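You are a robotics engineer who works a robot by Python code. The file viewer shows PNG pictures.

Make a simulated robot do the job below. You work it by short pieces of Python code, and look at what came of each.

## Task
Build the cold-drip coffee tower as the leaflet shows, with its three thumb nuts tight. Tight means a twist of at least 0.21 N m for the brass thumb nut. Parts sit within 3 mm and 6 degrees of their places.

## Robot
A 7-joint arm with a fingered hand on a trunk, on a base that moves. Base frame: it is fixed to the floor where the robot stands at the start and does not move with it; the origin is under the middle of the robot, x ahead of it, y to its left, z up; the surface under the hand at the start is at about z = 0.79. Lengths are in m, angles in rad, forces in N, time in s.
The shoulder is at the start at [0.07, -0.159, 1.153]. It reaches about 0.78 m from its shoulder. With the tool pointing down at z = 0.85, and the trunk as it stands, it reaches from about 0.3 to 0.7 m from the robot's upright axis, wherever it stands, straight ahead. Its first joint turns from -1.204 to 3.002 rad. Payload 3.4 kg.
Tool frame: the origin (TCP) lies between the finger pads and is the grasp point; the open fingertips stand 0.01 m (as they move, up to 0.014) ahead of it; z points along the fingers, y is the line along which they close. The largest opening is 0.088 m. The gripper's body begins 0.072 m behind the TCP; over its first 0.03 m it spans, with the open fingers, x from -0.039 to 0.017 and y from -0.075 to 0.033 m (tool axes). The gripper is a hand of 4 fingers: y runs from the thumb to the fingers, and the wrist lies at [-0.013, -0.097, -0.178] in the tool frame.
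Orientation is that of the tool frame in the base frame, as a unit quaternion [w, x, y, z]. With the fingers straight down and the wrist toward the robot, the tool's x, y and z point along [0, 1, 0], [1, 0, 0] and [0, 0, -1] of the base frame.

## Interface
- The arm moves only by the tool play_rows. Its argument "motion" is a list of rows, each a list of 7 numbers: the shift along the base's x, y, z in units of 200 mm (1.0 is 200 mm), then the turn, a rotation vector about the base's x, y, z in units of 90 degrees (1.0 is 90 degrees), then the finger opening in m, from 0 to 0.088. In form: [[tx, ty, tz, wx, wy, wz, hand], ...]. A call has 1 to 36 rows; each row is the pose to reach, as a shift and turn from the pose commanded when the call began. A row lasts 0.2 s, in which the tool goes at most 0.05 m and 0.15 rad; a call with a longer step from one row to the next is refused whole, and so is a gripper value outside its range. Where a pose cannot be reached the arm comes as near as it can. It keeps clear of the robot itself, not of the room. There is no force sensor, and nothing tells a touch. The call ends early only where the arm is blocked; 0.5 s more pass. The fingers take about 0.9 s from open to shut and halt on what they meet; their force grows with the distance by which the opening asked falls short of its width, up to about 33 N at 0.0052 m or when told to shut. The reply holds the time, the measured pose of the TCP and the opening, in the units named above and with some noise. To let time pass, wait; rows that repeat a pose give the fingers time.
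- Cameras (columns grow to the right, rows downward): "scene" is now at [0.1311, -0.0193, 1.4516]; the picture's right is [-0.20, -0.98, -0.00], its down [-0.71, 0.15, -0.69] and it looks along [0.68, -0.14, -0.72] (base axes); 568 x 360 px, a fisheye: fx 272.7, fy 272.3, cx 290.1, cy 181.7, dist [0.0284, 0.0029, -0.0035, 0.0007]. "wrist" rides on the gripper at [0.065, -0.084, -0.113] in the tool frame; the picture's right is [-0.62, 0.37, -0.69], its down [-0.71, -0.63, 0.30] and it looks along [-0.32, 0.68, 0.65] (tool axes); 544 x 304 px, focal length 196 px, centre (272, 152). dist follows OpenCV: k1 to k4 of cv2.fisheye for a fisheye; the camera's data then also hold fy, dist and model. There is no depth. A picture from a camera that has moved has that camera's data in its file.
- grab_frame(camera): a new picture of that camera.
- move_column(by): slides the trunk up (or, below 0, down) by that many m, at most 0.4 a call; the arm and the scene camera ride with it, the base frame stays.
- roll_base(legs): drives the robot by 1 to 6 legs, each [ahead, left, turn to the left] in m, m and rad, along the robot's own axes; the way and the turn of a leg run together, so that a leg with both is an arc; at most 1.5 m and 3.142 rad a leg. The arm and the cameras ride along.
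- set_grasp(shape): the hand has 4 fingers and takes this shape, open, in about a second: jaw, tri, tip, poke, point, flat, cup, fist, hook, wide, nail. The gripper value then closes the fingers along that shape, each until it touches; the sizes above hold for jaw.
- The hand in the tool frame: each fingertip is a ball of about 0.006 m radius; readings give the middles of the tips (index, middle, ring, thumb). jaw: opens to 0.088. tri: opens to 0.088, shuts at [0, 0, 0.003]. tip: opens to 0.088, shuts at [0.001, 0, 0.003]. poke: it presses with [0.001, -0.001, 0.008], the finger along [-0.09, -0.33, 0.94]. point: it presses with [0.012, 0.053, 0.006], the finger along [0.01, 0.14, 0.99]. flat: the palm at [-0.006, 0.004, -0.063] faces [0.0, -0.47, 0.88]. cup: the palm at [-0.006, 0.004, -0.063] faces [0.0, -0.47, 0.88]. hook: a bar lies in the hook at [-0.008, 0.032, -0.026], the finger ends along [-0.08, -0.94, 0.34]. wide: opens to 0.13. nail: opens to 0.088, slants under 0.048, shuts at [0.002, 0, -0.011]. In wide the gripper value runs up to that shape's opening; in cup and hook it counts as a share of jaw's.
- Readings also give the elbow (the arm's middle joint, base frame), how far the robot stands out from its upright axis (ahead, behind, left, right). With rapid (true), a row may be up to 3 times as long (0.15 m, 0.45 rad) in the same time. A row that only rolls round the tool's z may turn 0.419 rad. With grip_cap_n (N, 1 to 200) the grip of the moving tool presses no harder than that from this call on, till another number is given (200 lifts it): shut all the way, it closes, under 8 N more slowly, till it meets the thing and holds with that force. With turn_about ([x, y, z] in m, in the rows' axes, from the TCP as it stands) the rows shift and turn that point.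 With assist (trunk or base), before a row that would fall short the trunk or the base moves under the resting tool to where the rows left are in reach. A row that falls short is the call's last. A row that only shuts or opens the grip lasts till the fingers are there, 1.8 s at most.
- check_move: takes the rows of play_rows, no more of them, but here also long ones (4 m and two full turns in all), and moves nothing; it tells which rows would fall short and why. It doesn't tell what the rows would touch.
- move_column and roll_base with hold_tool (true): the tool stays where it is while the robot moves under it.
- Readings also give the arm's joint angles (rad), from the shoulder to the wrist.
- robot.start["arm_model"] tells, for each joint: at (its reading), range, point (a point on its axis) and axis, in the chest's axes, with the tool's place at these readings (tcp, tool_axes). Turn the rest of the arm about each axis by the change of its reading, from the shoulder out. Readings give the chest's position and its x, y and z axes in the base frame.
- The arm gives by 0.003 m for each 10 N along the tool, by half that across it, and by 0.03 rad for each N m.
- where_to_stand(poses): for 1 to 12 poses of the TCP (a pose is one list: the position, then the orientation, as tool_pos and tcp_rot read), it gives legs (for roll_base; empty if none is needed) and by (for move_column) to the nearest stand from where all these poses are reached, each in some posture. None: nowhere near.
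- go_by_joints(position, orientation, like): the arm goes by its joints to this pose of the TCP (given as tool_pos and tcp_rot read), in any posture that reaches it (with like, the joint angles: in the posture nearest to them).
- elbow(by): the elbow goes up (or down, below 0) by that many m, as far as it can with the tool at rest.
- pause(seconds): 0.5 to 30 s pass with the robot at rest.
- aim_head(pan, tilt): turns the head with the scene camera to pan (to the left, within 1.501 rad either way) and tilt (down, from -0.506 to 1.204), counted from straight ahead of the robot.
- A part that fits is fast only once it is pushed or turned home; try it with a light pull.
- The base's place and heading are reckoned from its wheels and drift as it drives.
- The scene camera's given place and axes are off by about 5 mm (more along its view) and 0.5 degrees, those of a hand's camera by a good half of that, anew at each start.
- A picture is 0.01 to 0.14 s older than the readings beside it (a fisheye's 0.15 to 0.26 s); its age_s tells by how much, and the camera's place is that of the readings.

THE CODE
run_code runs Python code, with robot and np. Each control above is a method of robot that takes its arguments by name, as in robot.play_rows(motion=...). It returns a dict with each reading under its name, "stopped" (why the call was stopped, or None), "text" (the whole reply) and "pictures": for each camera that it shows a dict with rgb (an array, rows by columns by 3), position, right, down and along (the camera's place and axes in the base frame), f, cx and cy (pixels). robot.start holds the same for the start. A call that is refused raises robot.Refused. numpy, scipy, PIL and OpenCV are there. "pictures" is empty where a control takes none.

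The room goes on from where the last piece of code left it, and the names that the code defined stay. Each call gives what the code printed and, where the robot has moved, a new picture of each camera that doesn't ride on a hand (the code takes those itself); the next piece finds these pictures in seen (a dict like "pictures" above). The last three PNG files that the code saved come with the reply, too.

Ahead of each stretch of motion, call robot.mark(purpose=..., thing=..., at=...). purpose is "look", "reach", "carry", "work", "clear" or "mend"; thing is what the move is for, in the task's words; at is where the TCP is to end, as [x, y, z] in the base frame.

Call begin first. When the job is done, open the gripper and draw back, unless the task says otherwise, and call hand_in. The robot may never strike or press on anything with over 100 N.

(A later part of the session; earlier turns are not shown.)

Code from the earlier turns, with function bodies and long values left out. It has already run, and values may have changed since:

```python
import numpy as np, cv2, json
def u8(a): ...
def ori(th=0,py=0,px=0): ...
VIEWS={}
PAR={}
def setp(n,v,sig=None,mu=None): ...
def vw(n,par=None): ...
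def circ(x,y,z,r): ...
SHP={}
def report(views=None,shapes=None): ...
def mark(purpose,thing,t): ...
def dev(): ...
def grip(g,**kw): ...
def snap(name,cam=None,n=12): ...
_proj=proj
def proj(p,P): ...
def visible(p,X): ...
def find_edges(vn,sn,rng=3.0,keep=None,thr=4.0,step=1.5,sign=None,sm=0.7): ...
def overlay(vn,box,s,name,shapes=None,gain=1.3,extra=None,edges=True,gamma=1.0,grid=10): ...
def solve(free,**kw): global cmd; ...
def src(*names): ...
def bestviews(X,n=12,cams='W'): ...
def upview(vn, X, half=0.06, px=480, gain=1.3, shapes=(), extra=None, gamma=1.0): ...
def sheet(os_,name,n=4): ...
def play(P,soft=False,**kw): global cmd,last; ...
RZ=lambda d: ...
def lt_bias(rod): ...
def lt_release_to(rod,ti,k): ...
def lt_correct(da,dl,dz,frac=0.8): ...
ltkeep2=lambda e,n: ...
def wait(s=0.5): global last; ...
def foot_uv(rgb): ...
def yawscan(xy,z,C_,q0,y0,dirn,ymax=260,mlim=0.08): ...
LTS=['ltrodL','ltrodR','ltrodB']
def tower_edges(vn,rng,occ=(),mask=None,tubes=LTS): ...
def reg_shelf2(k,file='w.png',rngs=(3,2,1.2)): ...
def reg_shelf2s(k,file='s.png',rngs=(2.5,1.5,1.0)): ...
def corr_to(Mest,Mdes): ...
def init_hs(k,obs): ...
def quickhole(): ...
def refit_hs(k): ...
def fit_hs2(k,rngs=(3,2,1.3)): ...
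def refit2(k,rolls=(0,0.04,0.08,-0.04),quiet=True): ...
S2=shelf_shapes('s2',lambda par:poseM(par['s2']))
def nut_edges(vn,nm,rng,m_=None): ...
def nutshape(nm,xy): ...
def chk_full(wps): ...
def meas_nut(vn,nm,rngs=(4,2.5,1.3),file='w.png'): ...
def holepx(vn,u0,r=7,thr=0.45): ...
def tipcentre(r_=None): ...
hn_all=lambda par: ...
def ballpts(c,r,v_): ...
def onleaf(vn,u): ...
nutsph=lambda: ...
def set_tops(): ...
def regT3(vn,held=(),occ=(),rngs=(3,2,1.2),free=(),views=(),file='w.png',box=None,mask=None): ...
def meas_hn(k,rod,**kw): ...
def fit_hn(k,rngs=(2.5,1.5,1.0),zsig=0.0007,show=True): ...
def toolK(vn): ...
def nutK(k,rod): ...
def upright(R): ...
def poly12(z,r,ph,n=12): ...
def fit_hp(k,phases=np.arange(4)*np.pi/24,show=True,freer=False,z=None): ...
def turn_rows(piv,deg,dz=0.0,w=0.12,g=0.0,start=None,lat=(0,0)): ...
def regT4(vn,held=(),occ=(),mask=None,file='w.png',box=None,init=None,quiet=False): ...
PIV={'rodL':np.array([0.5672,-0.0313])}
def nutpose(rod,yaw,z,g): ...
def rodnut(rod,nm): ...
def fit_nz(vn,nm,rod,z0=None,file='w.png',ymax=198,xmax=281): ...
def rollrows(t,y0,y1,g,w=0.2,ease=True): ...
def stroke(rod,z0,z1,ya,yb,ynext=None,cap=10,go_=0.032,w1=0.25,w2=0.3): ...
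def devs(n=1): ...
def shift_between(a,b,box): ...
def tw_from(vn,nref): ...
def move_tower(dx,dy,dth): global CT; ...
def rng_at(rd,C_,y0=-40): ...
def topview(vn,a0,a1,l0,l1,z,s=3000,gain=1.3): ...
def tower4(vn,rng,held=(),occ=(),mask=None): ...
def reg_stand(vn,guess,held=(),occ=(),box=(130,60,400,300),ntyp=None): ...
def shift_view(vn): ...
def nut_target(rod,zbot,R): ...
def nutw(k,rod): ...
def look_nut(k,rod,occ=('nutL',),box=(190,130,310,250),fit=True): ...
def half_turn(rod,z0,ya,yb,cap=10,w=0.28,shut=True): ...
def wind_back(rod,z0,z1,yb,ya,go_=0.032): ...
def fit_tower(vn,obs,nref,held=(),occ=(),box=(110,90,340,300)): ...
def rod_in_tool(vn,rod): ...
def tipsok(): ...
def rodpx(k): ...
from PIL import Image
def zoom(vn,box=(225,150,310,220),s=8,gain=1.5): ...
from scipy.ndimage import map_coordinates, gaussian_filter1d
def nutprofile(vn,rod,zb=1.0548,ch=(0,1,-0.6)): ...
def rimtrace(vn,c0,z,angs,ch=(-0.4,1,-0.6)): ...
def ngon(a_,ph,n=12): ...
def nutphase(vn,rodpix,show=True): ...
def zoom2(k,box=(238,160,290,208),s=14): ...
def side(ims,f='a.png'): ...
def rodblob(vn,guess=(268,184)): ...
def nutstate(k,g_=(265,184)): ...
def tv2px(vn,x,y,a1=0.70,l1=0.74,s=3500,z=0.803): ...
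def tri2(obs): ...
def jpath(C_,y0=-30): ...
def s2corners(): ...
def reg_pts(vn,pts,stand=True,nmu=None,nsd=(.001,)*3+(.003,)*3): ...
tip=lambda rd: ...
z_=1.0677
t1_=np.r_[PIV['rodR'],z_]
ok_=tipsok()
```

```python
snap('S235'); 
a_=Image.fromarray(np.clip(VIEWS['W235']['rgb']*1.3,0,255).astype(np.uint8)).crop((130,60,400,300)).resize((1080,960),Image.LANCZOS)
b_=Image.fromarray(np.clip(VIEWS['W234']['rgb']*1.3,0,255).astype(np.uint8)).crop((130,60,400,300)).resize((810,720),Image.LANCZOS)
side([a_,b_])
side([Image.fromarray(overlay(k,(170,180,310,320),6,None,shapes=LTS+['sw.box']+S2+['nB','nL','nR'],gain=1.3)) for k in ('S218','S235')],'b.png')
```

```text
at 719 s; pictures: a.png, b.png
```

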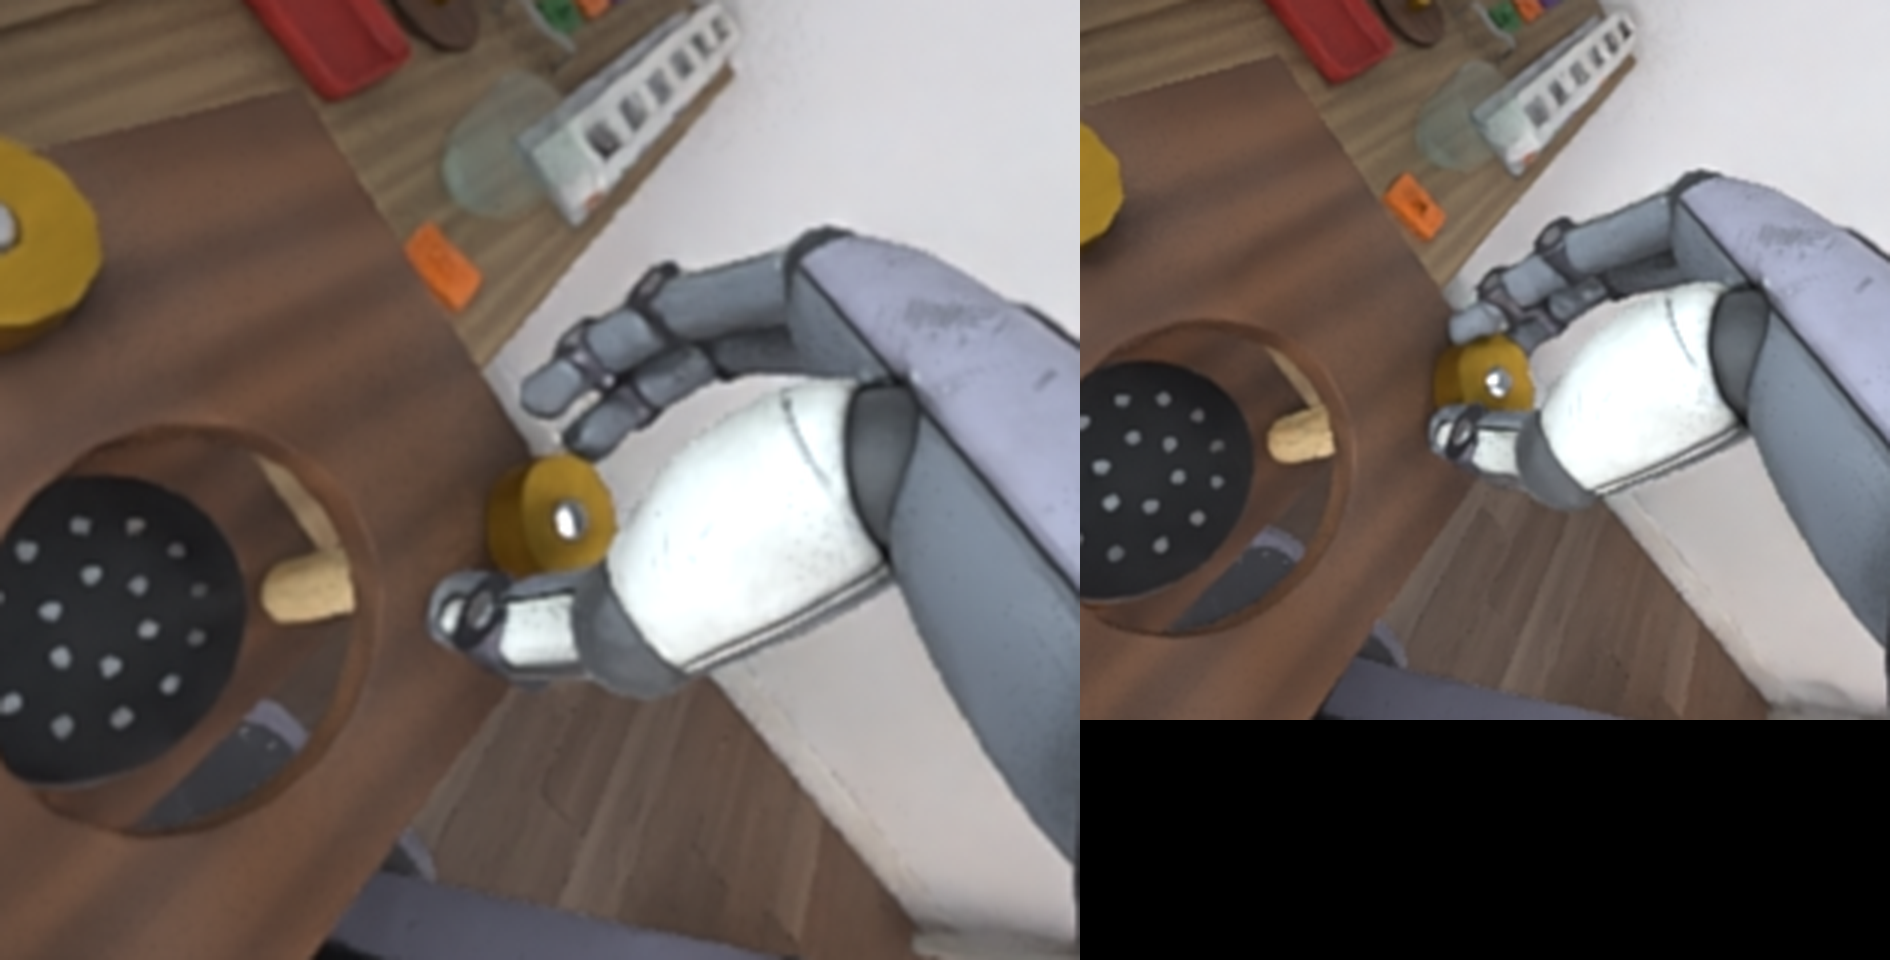

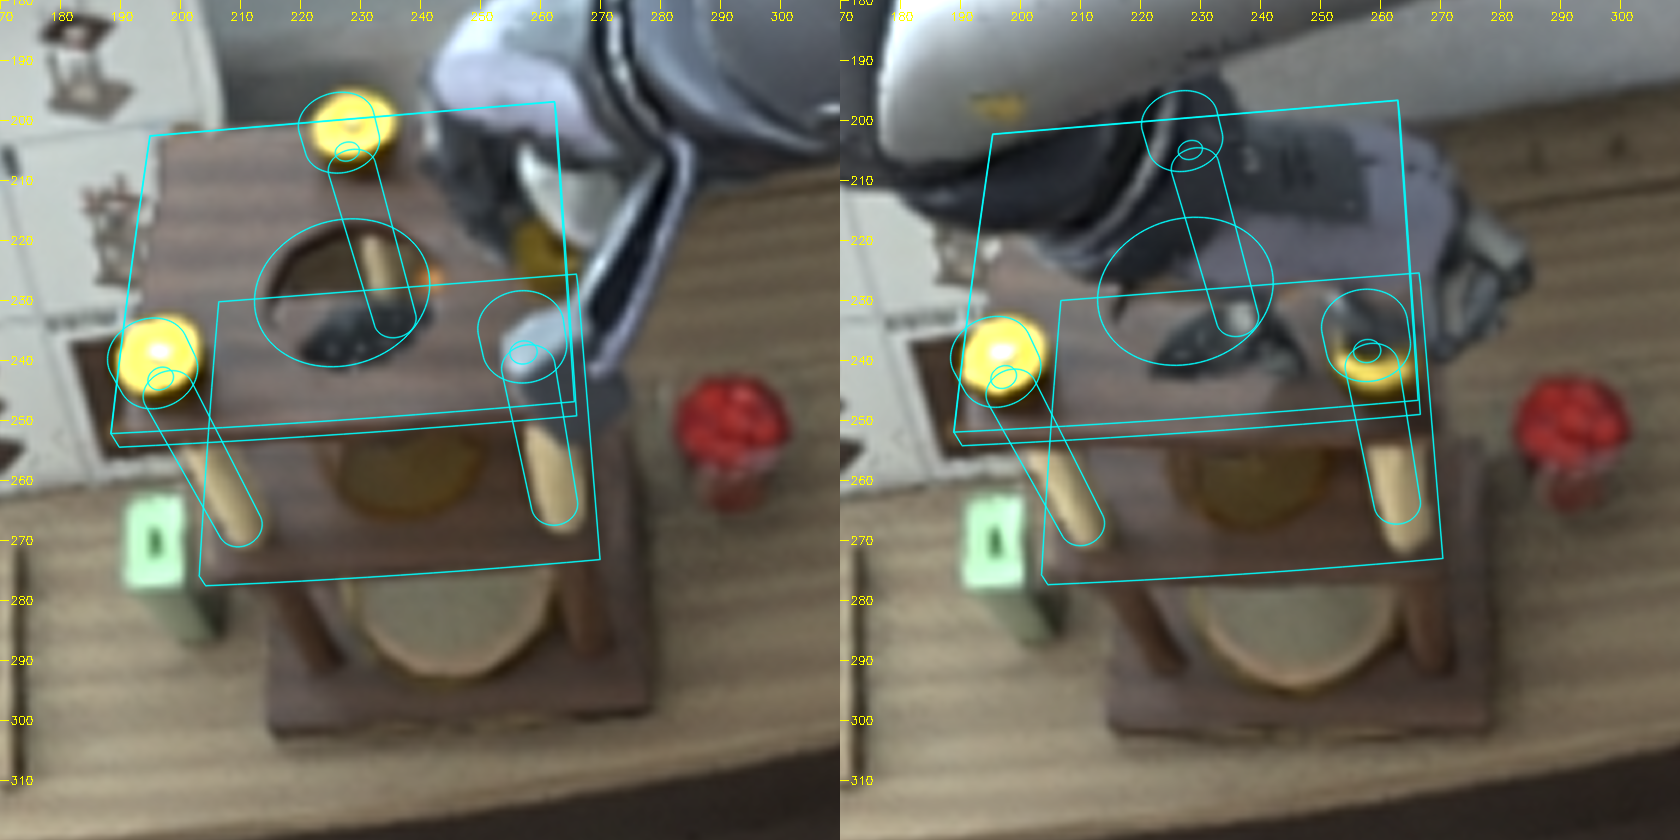

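```python
print([ (k) for k in PAR if not k.startswith(('n_','dot'))]); print([k for k in SHP])
print(bestviews([0.62,-0.525,0.84],14)); print(bestviews([0.62,-0.525,0.84],8,'S'))
sheet([upview(k,[0.62,-0.525,0.835],0.075,480,gain=1.2) for k in [b[1] for b in bestviews([0.62,-0.525,0.84],8)]+['S218','S235','W235','W228']],'a.png')
```

```text
['m_wrist', 'm_scene', 'st0', 'st1', 'sp4', 'sp5', 'sp6', 'slot', 'vknob', 'lknob', 'cork', 'sieve', 'tdisc', 'lid', 'corkT', 'ring', 'rodL', 'rodR', 'rodB', 'board', 'corkZ', 'cork2', 'cork2Z', 'hcork', 'cork3', 'car', 'berry', 'hcar', 'car2', 'h1L', 'h1R', 'h1B', 'h2L', 'h2R', 'h2B', 'nut2', 'nut1', 'lfBL', 'lfTL', 'lfTR', 'fun', 'green', 'oblock', 'st3', 'fun2', 'hfun', 'funH', 'fun3', 'tube0', 'tube1', 'tube2', 'tube3', 'tube4', 'tube5', 'st4', 'cup', 'ht', 'sp', 'st5', 'shd', 'sh1', 'sh2', 'hs', 'spL', 'spR', 'spB', 'sw', 'cupb', 'cupf', 'hc', 'cupd', 'knob', 'cA', 'knob2', 'hm', 'hv', 'svA', 'st6', 'lt', 'ltrodB', 'zthr', 'ltrodL', 'ltrodR', 'st7', 's2', 'nutd', 'N1', 'N2', 'hn', 'hnp', 'hnr', 'nz', 'st8', 'st9', 'st10', 'st11']
['sieve', 'tdisc', 'lid', 'corkT', 'ring', 'rodL', 'rodR', 'rodB', 'board', 'cork', 'cork2', 'hcork', 'cork3', 'carB', 'carR', 'berry', 'hcarB', 'hcarR', 'car2B', 'car2R', 'fun', 'funT', 'funB', 'hfunT', 'hfunB', 'funH', 'hfunH', 'fun3T', 'fun3B', 'fun3H', 'tube0', 'tube1', 'tube2', 'tube3', 'tube4', 'tube5', 'cupB', 'cupF', 'cupR', 'ht', 'ht@36', 'ht@37', 'ht@38', 'ht@39', 'sp', 'ht@43', 'ht@45', 'ht@46', 'ht@49', 'ht@50', 'ht@51', 'ht@52', 'ht@53', 'ht@54', 'ht@55', 'ht@56', 'sh1.top', 'sh1.box', 'sh1.big', 'sh1.L', 'sh1.R', 'sh1.B', 'sh2.top', 'sh2.box', 'sh2.big', 'sh2.L', 'sh2.R', 'sh2.B', 'hs.top', 'hs.box', 'hs.big', 'hs.L', 'hs.R', 'hs.B', 'spL', 'spR', 'spB', 'hw62.top', 'hw62.box', 'hw62.big',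 'hw62.L', 'hw62.R', 'hw62.B', 'hw63.top', 'hw63.box', 'hw63.big', 'hw63.L', 'hw63.R', 'hw63.B', 'hw64.top', 'hw64.box', 'hw64.big', 'hw64.L', 'hw64.R', 'hw64.B', 'sw.top', 'sw.box', 'sw.big', 'sw.L', 'sw.R', 'sw.B', 'cupb', 'cupf', 'hcb', 'hcf', 'wcb', 'wcf', 'wc0', 'knob', 'cupA', 'cupAf', 'uprodL', 'uprodR', 'uprodB', 'knob2', 'tdisc2', 'hmd', 'hmk', 'hms', 'wmd', 'wmk', 'wms', 'hv', 'wv', 'svA', 'lt', 'wlt', 'ltrodB', 'thrrodL', 'thrrodR', 'thrrodB', 'ltrodL', 'ltrodR', 'hw141.top', 'hw141.box', 'hw141.big', 'hw141.L', 'hw141.R', 'hw141.B', 'hw142.top', 'hw142.box', 'hw142.big', 'hw142.L', 'hw142.R', 'hw142.B', 'hw143.top', 'hw143.box', 'hw143.big', 'hw143.L', 'hw143.R', 'hw143.B', 'hw144.top', 'hw144.box', 'hw144.big', 'hw144.L', 'hw144.R', 'hw144.B', 'hw145.top', 'hw145.box', 'hw145.big', 'hw145.L', 'hw145.R', 'hw145.B', 'hw146.top', 'hw146.box', 'hw146.big', 'hw146.L', 'hw146.R', 'hw146.B', 'hw147.top', 'hw147.box', 'hw147.big', 'hw147.L', 'hw147.R', 'hw147.B', 'hw148.top', 'hw148.box', 'hw148.big', 'hw148.L', 'hw148.R', 'hw148.B', 'hw149.top', 'hw149.box', 'hw149.big', 'hw149.L', 'hw149.R', 'hw149.B', 'hw150.top', 'hw150.box', 'hw150.big', 'hw150.L', 'hw150.R', 'hw150.B', 'hw151.top', 'hw151.box', 'hw151.big', 'hw151.L', 'hw151.R', 'hw151.B', 'hw152.top', 'hw152.box', 'hw152.big', 'hw152.L', 'hw152.R', 'hw152.B', 'hw153.top', 'hw153.box', 'hw153.big', 'hw153.L', 'hw153.R', 'hw153.B', 's2.top', 's2.box', 's2.big', 's2.L', 's2.R', 's2.B', 'N1', 'N1.t', 'N1.h', 'N2', 'N2.t', 'N2.h', 'hn', 'hn.t', 'hn.h', 'toprodL', 'toprodR', 'toprodB', 'whn', 'hp', 'hp.t', 'nL', 'nL.t', 'nutL', 'nB', 'nB.t', 'nR', 'nR.t']
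[(1.6, 'W4', -82, 31), (1.7, 'W30', 23, 56), (1.85, 'W3', -68, 45), (2.09, 'W80', -104, 42), (2.1, 'W1', -38, 58), (2.11, 'W2', -38, 58), (2.37, 'W94', -72, 28), (2.48, 'W126', -115, 29), (2.94, 'W234', -91, 36), (2.94, 'W235', -90, 36), (2.95, 'W229', -74, 36), (2.98, 'W233', -88, 36), (3.01, 'W97', -79, 26), (3.01, 'W98', -79, 26)]
[(3.02, 'S218', -47, 53), (3.02, 'S235', -47, 53), (3.07, 'S30', -44, 52), (3.07, 'S31', -44, 52), (3.07, 'S36', -44, 52), (3.07, 'S37', -44, 52), (3.07, 'S38', -44, 52), (3.07, 'S39', -44, 52)]
at 719 s; pictures: a.png
```

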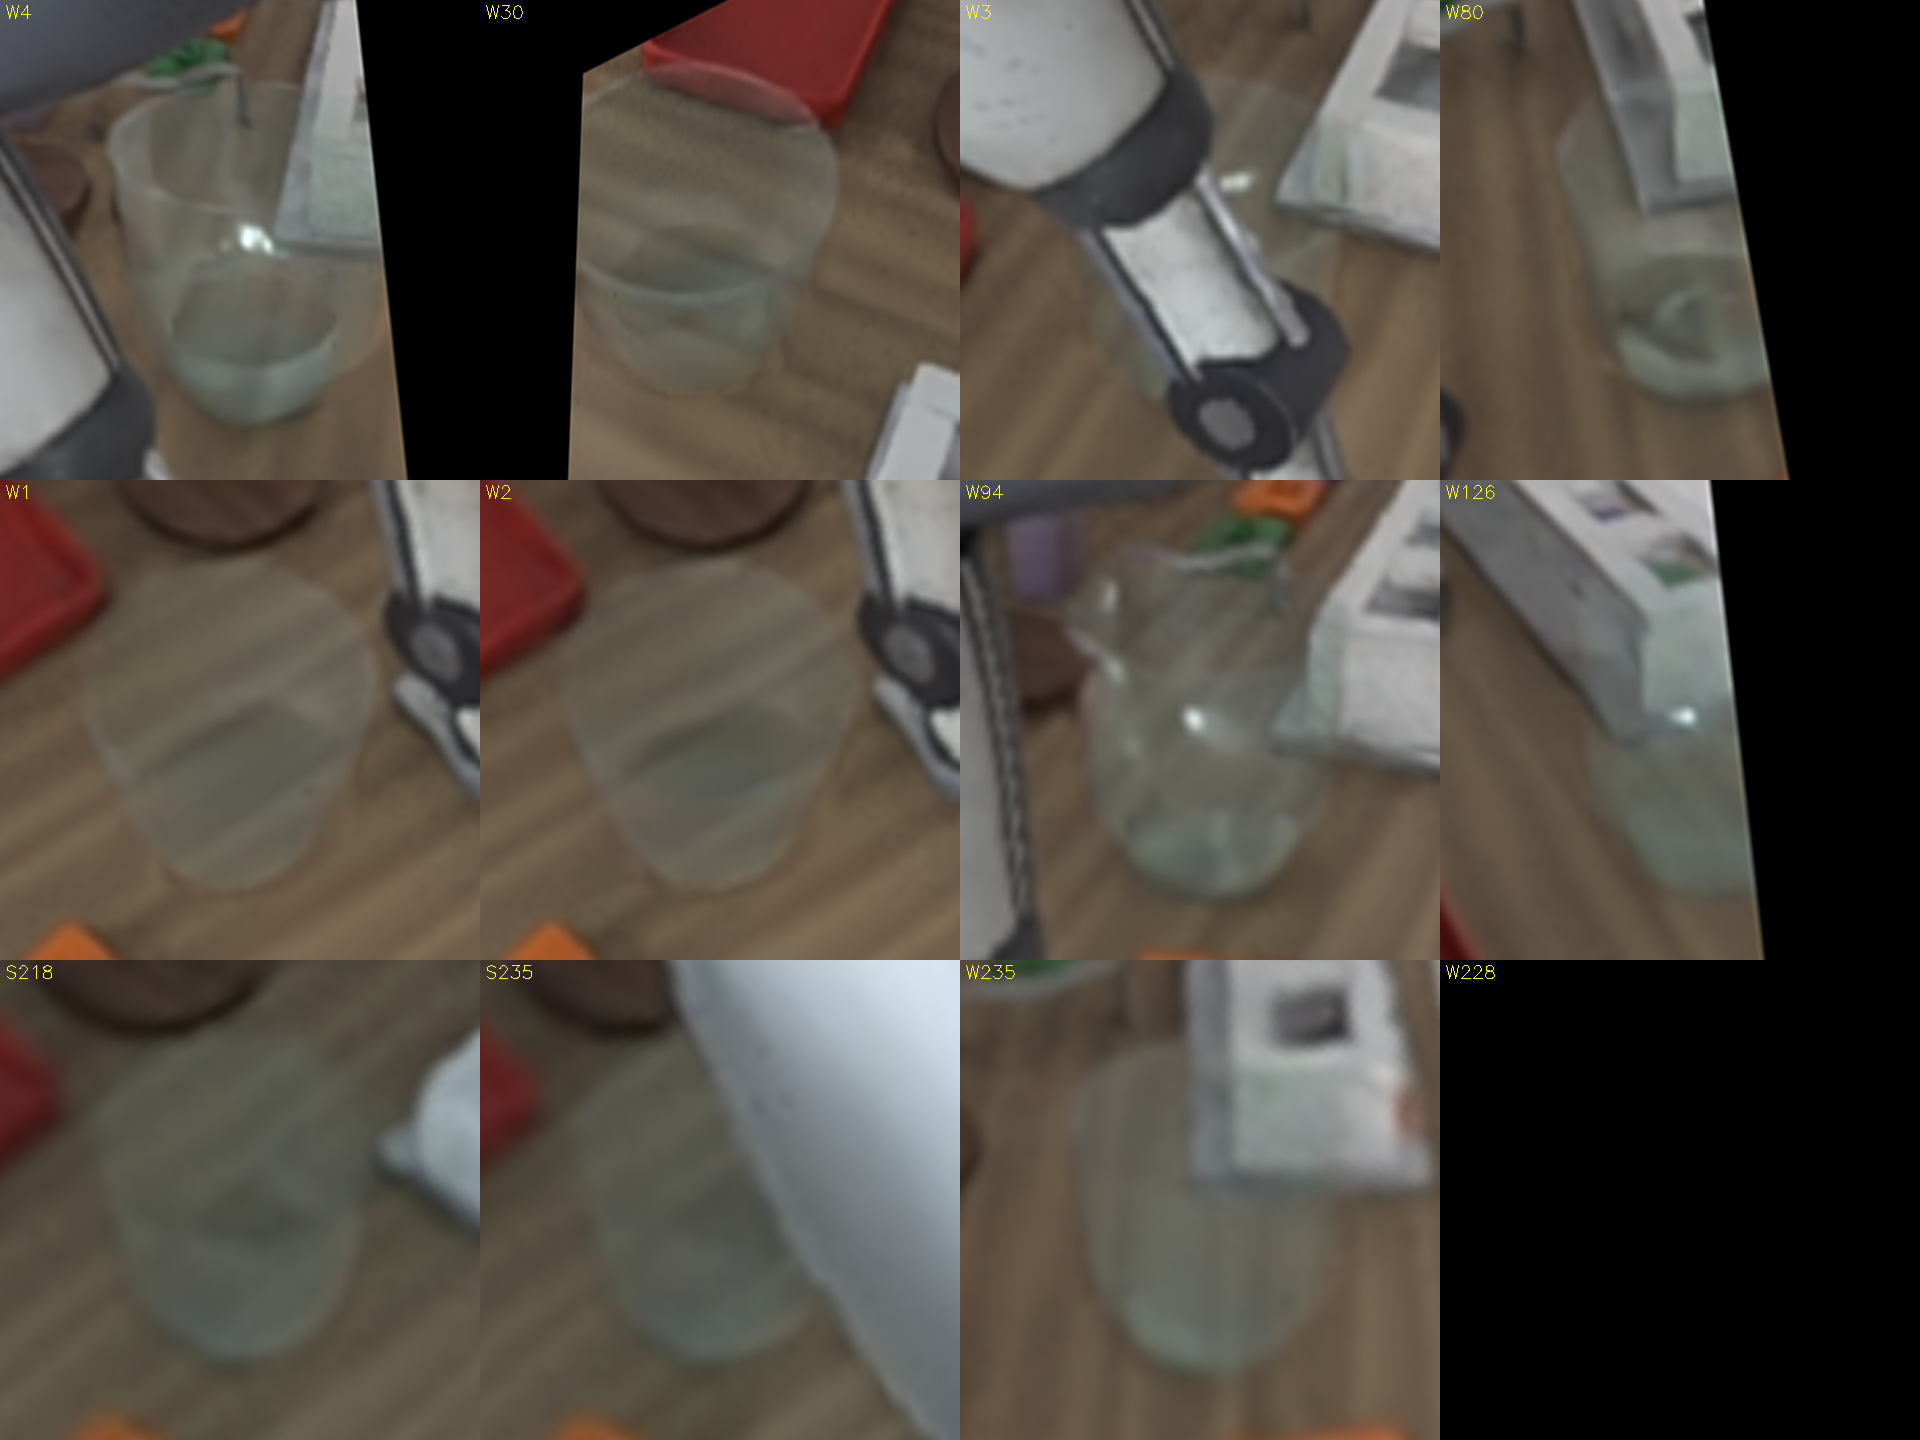

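View /workdir/runs/start0/l2.png

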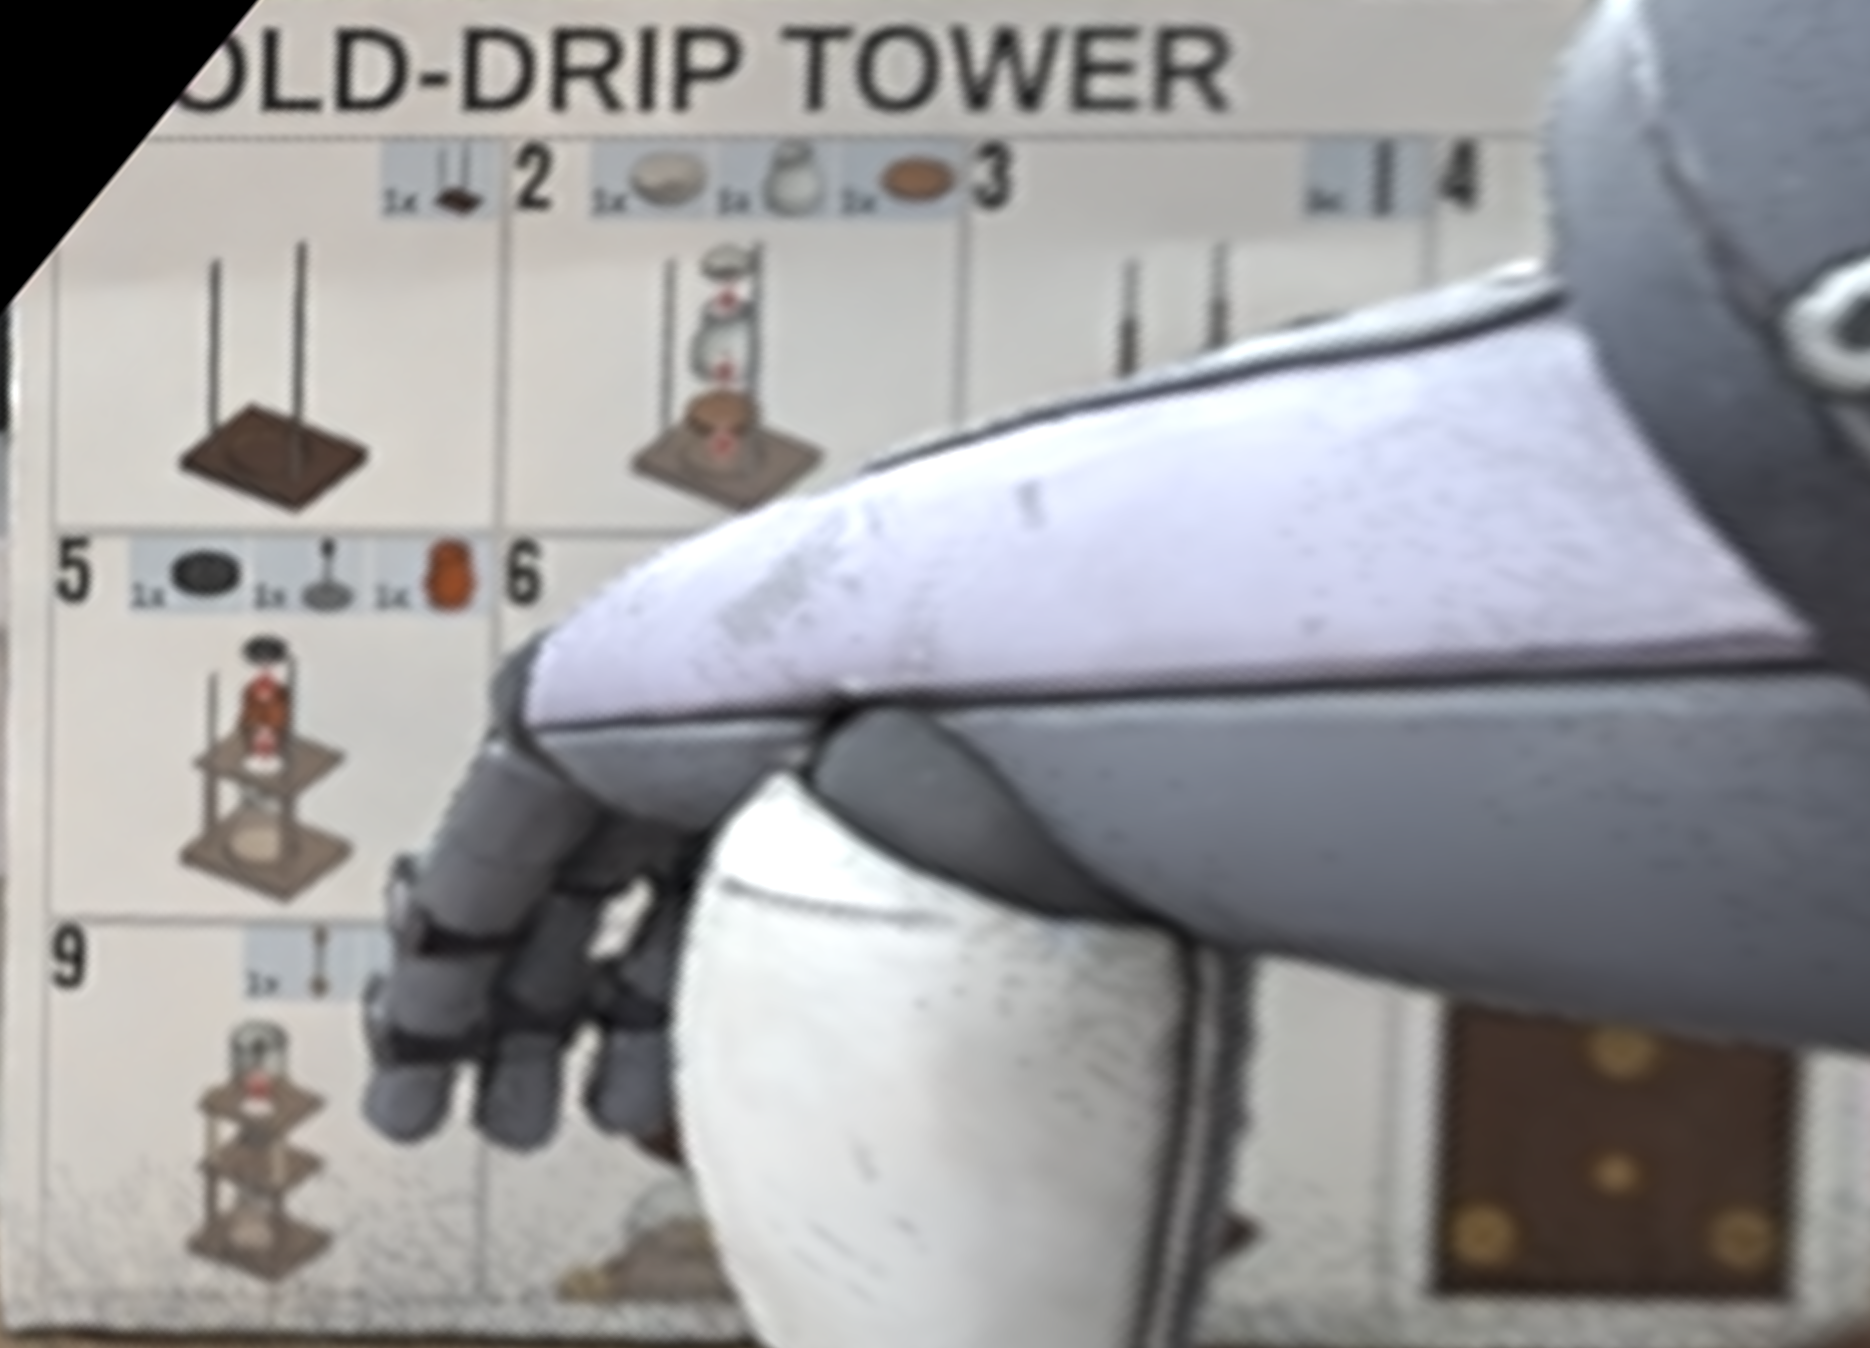

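```python
print(PAR['lfBL'],PAR['lfTL'],PAR['lfTR'])
BL_,TL_,TR_=PAR['lfBL'][:3],PAR['lfTL'][:3],PAR['lfTR'][:3]
def lfpt(u,v): return TL_+(TR_-TL_)*u+(BL_-TL_)*v
def lfview(vn,u0,u1,v0,v1,s=6000,gain=1.15):
    W_=int(np.linalg.norm(TR_-TL_)*(u1-u0)*s); H_=int(np.linalg.norm(BL_-TL_)*(v1-v0)*s); uu,vv=np.meshgrid(np.linspace(u0,u1,W_),np.linspace(v0,v1,H_))
    X=TL_+uu[...,None]*(TR_-TL_)+vv[...,None]*(BL_-TL_); v_=vw(vn); uv=_proj(v_,X.reshape(-1,3)).reshape(H_,W_,2).astype(np.float32); uv[~visible(v_,X.reshape(-1,3)).reshape(H_,W_)]=-10
    o=u8(np.clip(cv2.remap(v_['rgb'].astype(np.float32),uv[...,0],uv[...,1],cv2.INTER_CUBIC)*gain,0,255)).copy(); cv2.putText(o,vn,(5,18),0,0.6,(255,0,0),1); return o
for i,(u0,u1) in enumerate(((0.02,0.27),(0.25,0.5),(0.49,0.74))): print(i,bestviews(lfpt((u0+u1)/2,0.83),6))
ims=[]
for (u0,u1) in ((0.02,0.27),(0.25,0.5),(0.49,0.74)):
    ims+=[lfview(b[1],u0,u0+0.25,0.66,0.99,s=4600) for b in bestviews(lfpt((u0+u1)/2,0.83),4)]
sheet(ims,'a.png')
```

```text
[0.69750327 0.3929672  0.79135608] [0.85114145 0.3891488  1.05007444] [ 0.83845109 -0.03366846  1.04828963]
0 [(1.45, 'W138', -15, 16), (1.46, 'W139', -15, 16), (1.51, 'W140', -14, 22), (1.52, 'W137', -15, 23), (1.52, 'W22', -23, 42), (1.86, 'W21', -7, 33)]
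1 [(1.4, 'W60', 1, 16), (1.45, 'W61', 1, 22), (1.5, 'W59', 1, 30), (1.96, 'W21', -24, 32), (2.19, 'W180', -7, 65), (2.35, 'W181', 49, 57)]
2 [(1.4, 'W156', 6, 18), (1.44, 'W155', 6, 22), (1.45, 'W157', 6, 22), (1.47, 'W60', -20, 16), (1.83, 'W97', 35, 48), (1.83, 'W98', 35, 48)]
at 719 s; pictures: a.png
```

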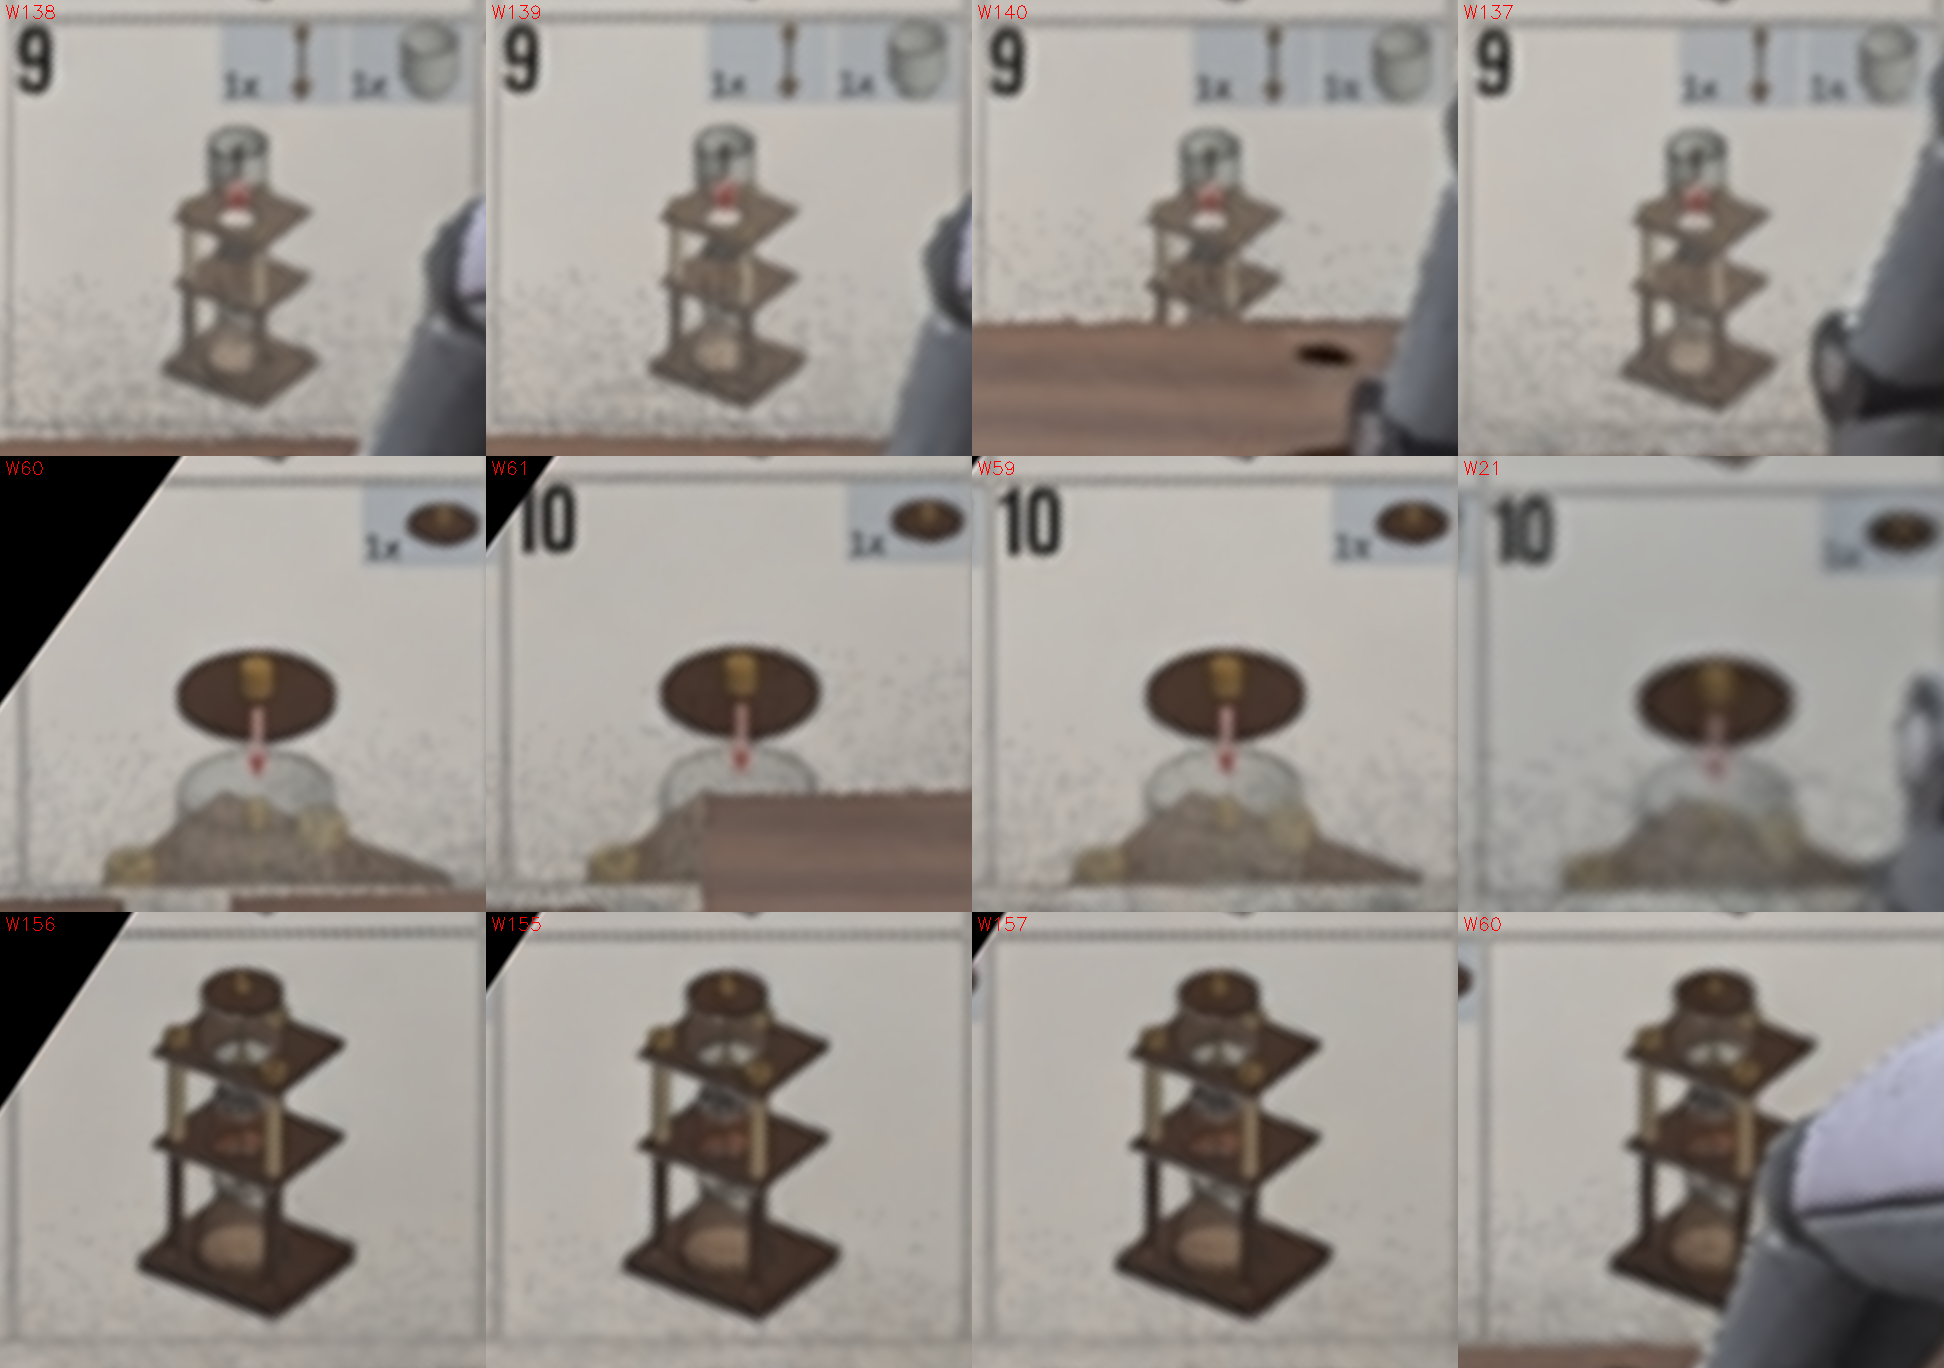

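```python
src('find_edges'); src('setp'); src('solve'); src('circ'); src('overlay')
def tint(o):
    f=cv2.GaussianBlur(o.astype(np.float32),(0,0),2); r=(f[...,1]+f[...,2])/(2*f[...,0]+4); lo,hi=np.percentile(r[f[...,0]>20],[3,80]); g=u8(np.clip((r-lo)/(hi-lo+1e-3)*200,0,255)); return np.dstack([g,g,g])
ks=['W1','W4','W30','W80','W94','W126','W235','S218']
sheet([tint(upview(k,[0.62,-0.525,0.835],0.075,480,gain=1.0)) for k in ks],'a.png')
```

```text
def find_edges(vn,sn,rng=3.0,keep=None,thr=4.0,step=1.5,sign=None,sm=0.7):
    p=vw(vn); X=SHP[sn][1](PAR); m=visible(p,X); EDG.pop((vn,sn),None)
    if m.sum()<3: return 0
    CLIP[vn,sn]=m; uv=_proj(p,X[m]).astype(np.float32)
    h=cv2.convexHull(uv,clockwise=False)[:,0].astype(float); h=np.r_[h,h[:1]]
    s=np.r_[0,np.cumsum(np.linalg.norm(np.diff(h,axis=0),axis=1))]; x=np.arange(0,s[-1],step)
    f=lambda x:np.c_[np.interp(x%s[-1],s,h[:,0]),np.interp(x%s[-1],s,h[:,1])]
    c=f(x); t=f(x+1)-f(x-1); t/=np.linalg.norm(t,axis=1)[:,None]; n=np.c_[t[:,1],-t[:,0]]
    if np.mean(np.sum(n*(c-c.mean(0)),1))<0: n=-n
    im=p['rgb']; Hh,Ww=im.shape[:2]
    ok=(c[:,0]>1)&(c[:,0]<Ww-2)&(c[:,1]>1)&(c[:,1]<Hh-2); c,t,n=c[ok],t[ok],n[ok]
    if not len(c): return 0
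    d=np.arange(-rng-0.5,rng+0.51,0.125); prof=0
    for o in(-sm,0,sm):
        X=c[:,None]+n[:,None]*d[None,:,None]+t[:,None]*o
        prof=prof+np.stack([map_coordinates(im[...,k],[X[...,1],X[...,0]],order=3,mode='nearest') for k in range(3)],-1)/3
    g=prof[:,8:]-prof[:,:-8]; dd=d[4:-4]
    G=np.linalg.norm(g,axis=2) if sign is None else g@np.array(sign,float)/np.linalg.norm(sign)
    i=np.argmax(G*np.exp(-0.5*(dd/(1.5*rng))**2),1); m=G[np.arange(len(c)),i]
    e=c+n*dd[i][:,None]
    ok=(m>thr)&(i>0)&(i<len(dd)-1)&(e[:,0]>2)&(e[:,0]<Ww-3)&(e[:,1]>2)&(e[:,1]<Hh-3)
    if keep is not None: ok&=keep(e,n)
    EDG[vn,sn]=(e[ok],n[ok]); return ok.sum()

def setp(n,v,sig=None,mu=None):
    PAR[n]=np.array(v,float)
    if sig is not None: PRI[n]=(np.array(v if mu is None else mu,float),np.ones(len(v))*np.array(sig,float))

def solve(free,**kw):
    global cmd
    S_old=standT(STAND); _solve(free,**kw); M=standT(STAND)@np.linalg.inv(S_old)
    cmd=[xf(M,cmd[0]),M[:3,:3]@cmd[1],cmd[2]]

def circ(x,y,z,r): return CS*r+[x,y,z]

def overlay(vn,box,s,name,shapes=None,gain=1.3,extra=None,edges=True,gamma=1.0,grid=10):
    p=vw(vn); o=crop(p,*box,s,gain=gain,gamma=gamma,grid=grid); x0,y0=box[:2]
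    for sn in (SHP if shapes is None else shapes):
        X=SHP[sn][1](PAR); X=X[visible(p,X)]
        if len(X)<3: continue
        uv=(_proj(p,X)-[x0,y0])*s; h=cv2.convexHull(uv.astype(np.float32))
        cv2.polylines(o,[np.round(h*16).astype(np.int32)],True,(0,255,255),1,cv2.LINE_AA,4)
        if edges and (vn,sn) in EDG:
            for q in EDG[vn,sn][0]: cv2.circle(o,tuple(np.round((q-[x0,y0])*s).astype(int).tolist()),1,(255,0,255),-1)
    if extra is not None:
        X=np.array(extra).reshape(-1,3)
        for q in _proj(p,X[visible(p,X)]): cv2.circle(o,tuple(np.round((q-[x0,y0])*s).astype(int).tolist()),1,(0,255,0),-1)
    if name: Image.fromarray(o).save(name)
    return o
at 719 s; pictures: a.png
```

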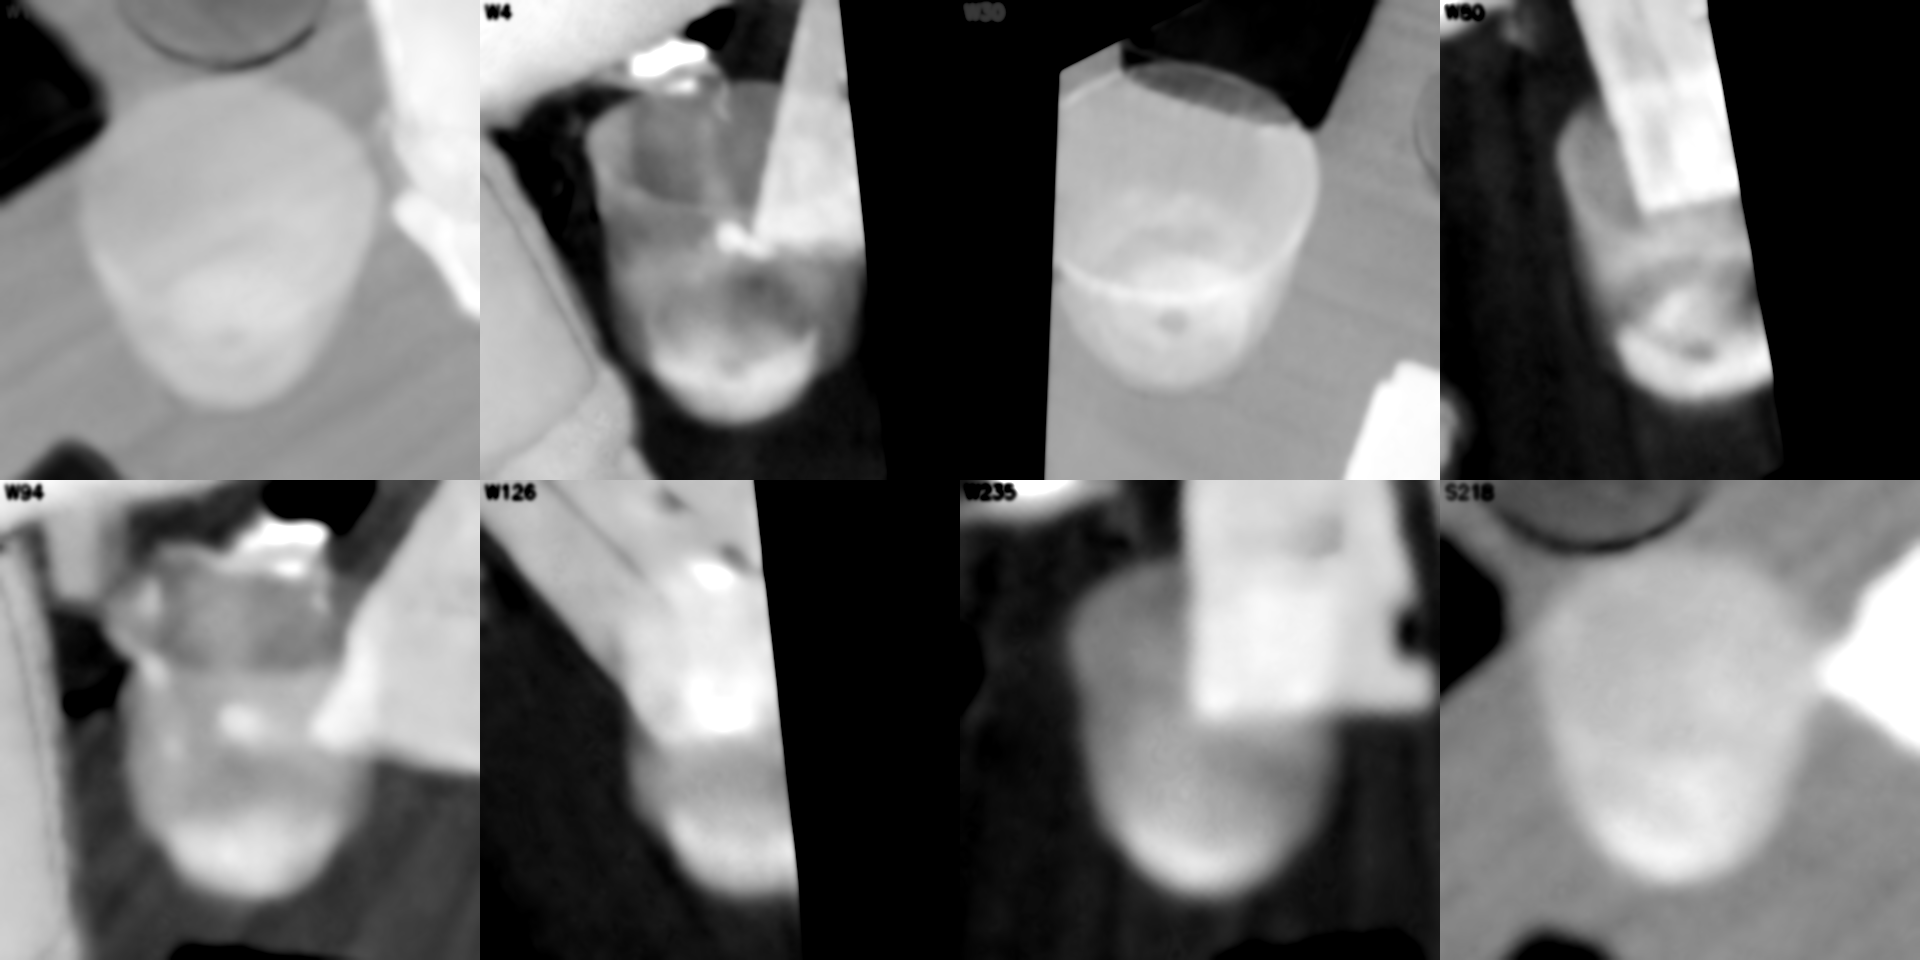

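```python
setp('fl',[0.620,-0.525],[.02,.02]); setp('fld',[0.088,0.0415,0.028,0.039,0.024],[.02,.01,.02,.01,.01])   # height, rim r, shoulder z, shoulder r, foot r
ZB=0.7902
def flpts(par,x,y,z): h,r,zs,rs,rf=par['fld']; return np.r_[circ(x,y,z+h,r),circ(x,y,z+zs,rs),circ(x,y,z,rf)]
SHP['fl']=(['fl','fld'],lambda par:flpts(par,*par['fl'],ZB))
ks=['W1','W2','W4','W30','W80','W235','W234']
def brownout(vn):
    im=VIEWS[vn]['rgb'].astype(float)
    def k(e,n):
        q=e+n*2.0; c=np.stack([map_coordinates(im[...,i],[q[:,1],q[:,0]],order=1,mode='nearest') for i in range(3)],-1); r=(c[:,1]+c[:,2])/(2*c[:,0]+1)
        return (r>0.62)&(r<0.87)
    return k
for rng in (4,3,2,1.5):
    for k in ks: find_edges(k,'fl',rng,sign=(1,-0.5,-1),thr=1.5,step=1.5,keep=brownout(k))
    solve(['fl','fld'],views=ks,shapes=['fl'],show=False)
report(views=ks,shapes=['fl']) if False else None
print(PAR['fl'],PAR['fld'])
ims=[]
for k in ks+['W94']:
    u=proj(vw(k),np.r_[PAR['fl'],0.835]).astype(int); ims.append(cv2.resize(overlay(k,(u[0]-48,u[1]-48,u[0]+48,u[1]+48),5,None,shapes=['fl'],gain=1.5),(480,480)))
sheet(ims,'a.png')
```

```text
[ 0.61545863 -0.51766285] [0.0833457  0.0416537  0.01715183 0.03475884 0.02277291]
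at 719 s; pictures: a.png
```

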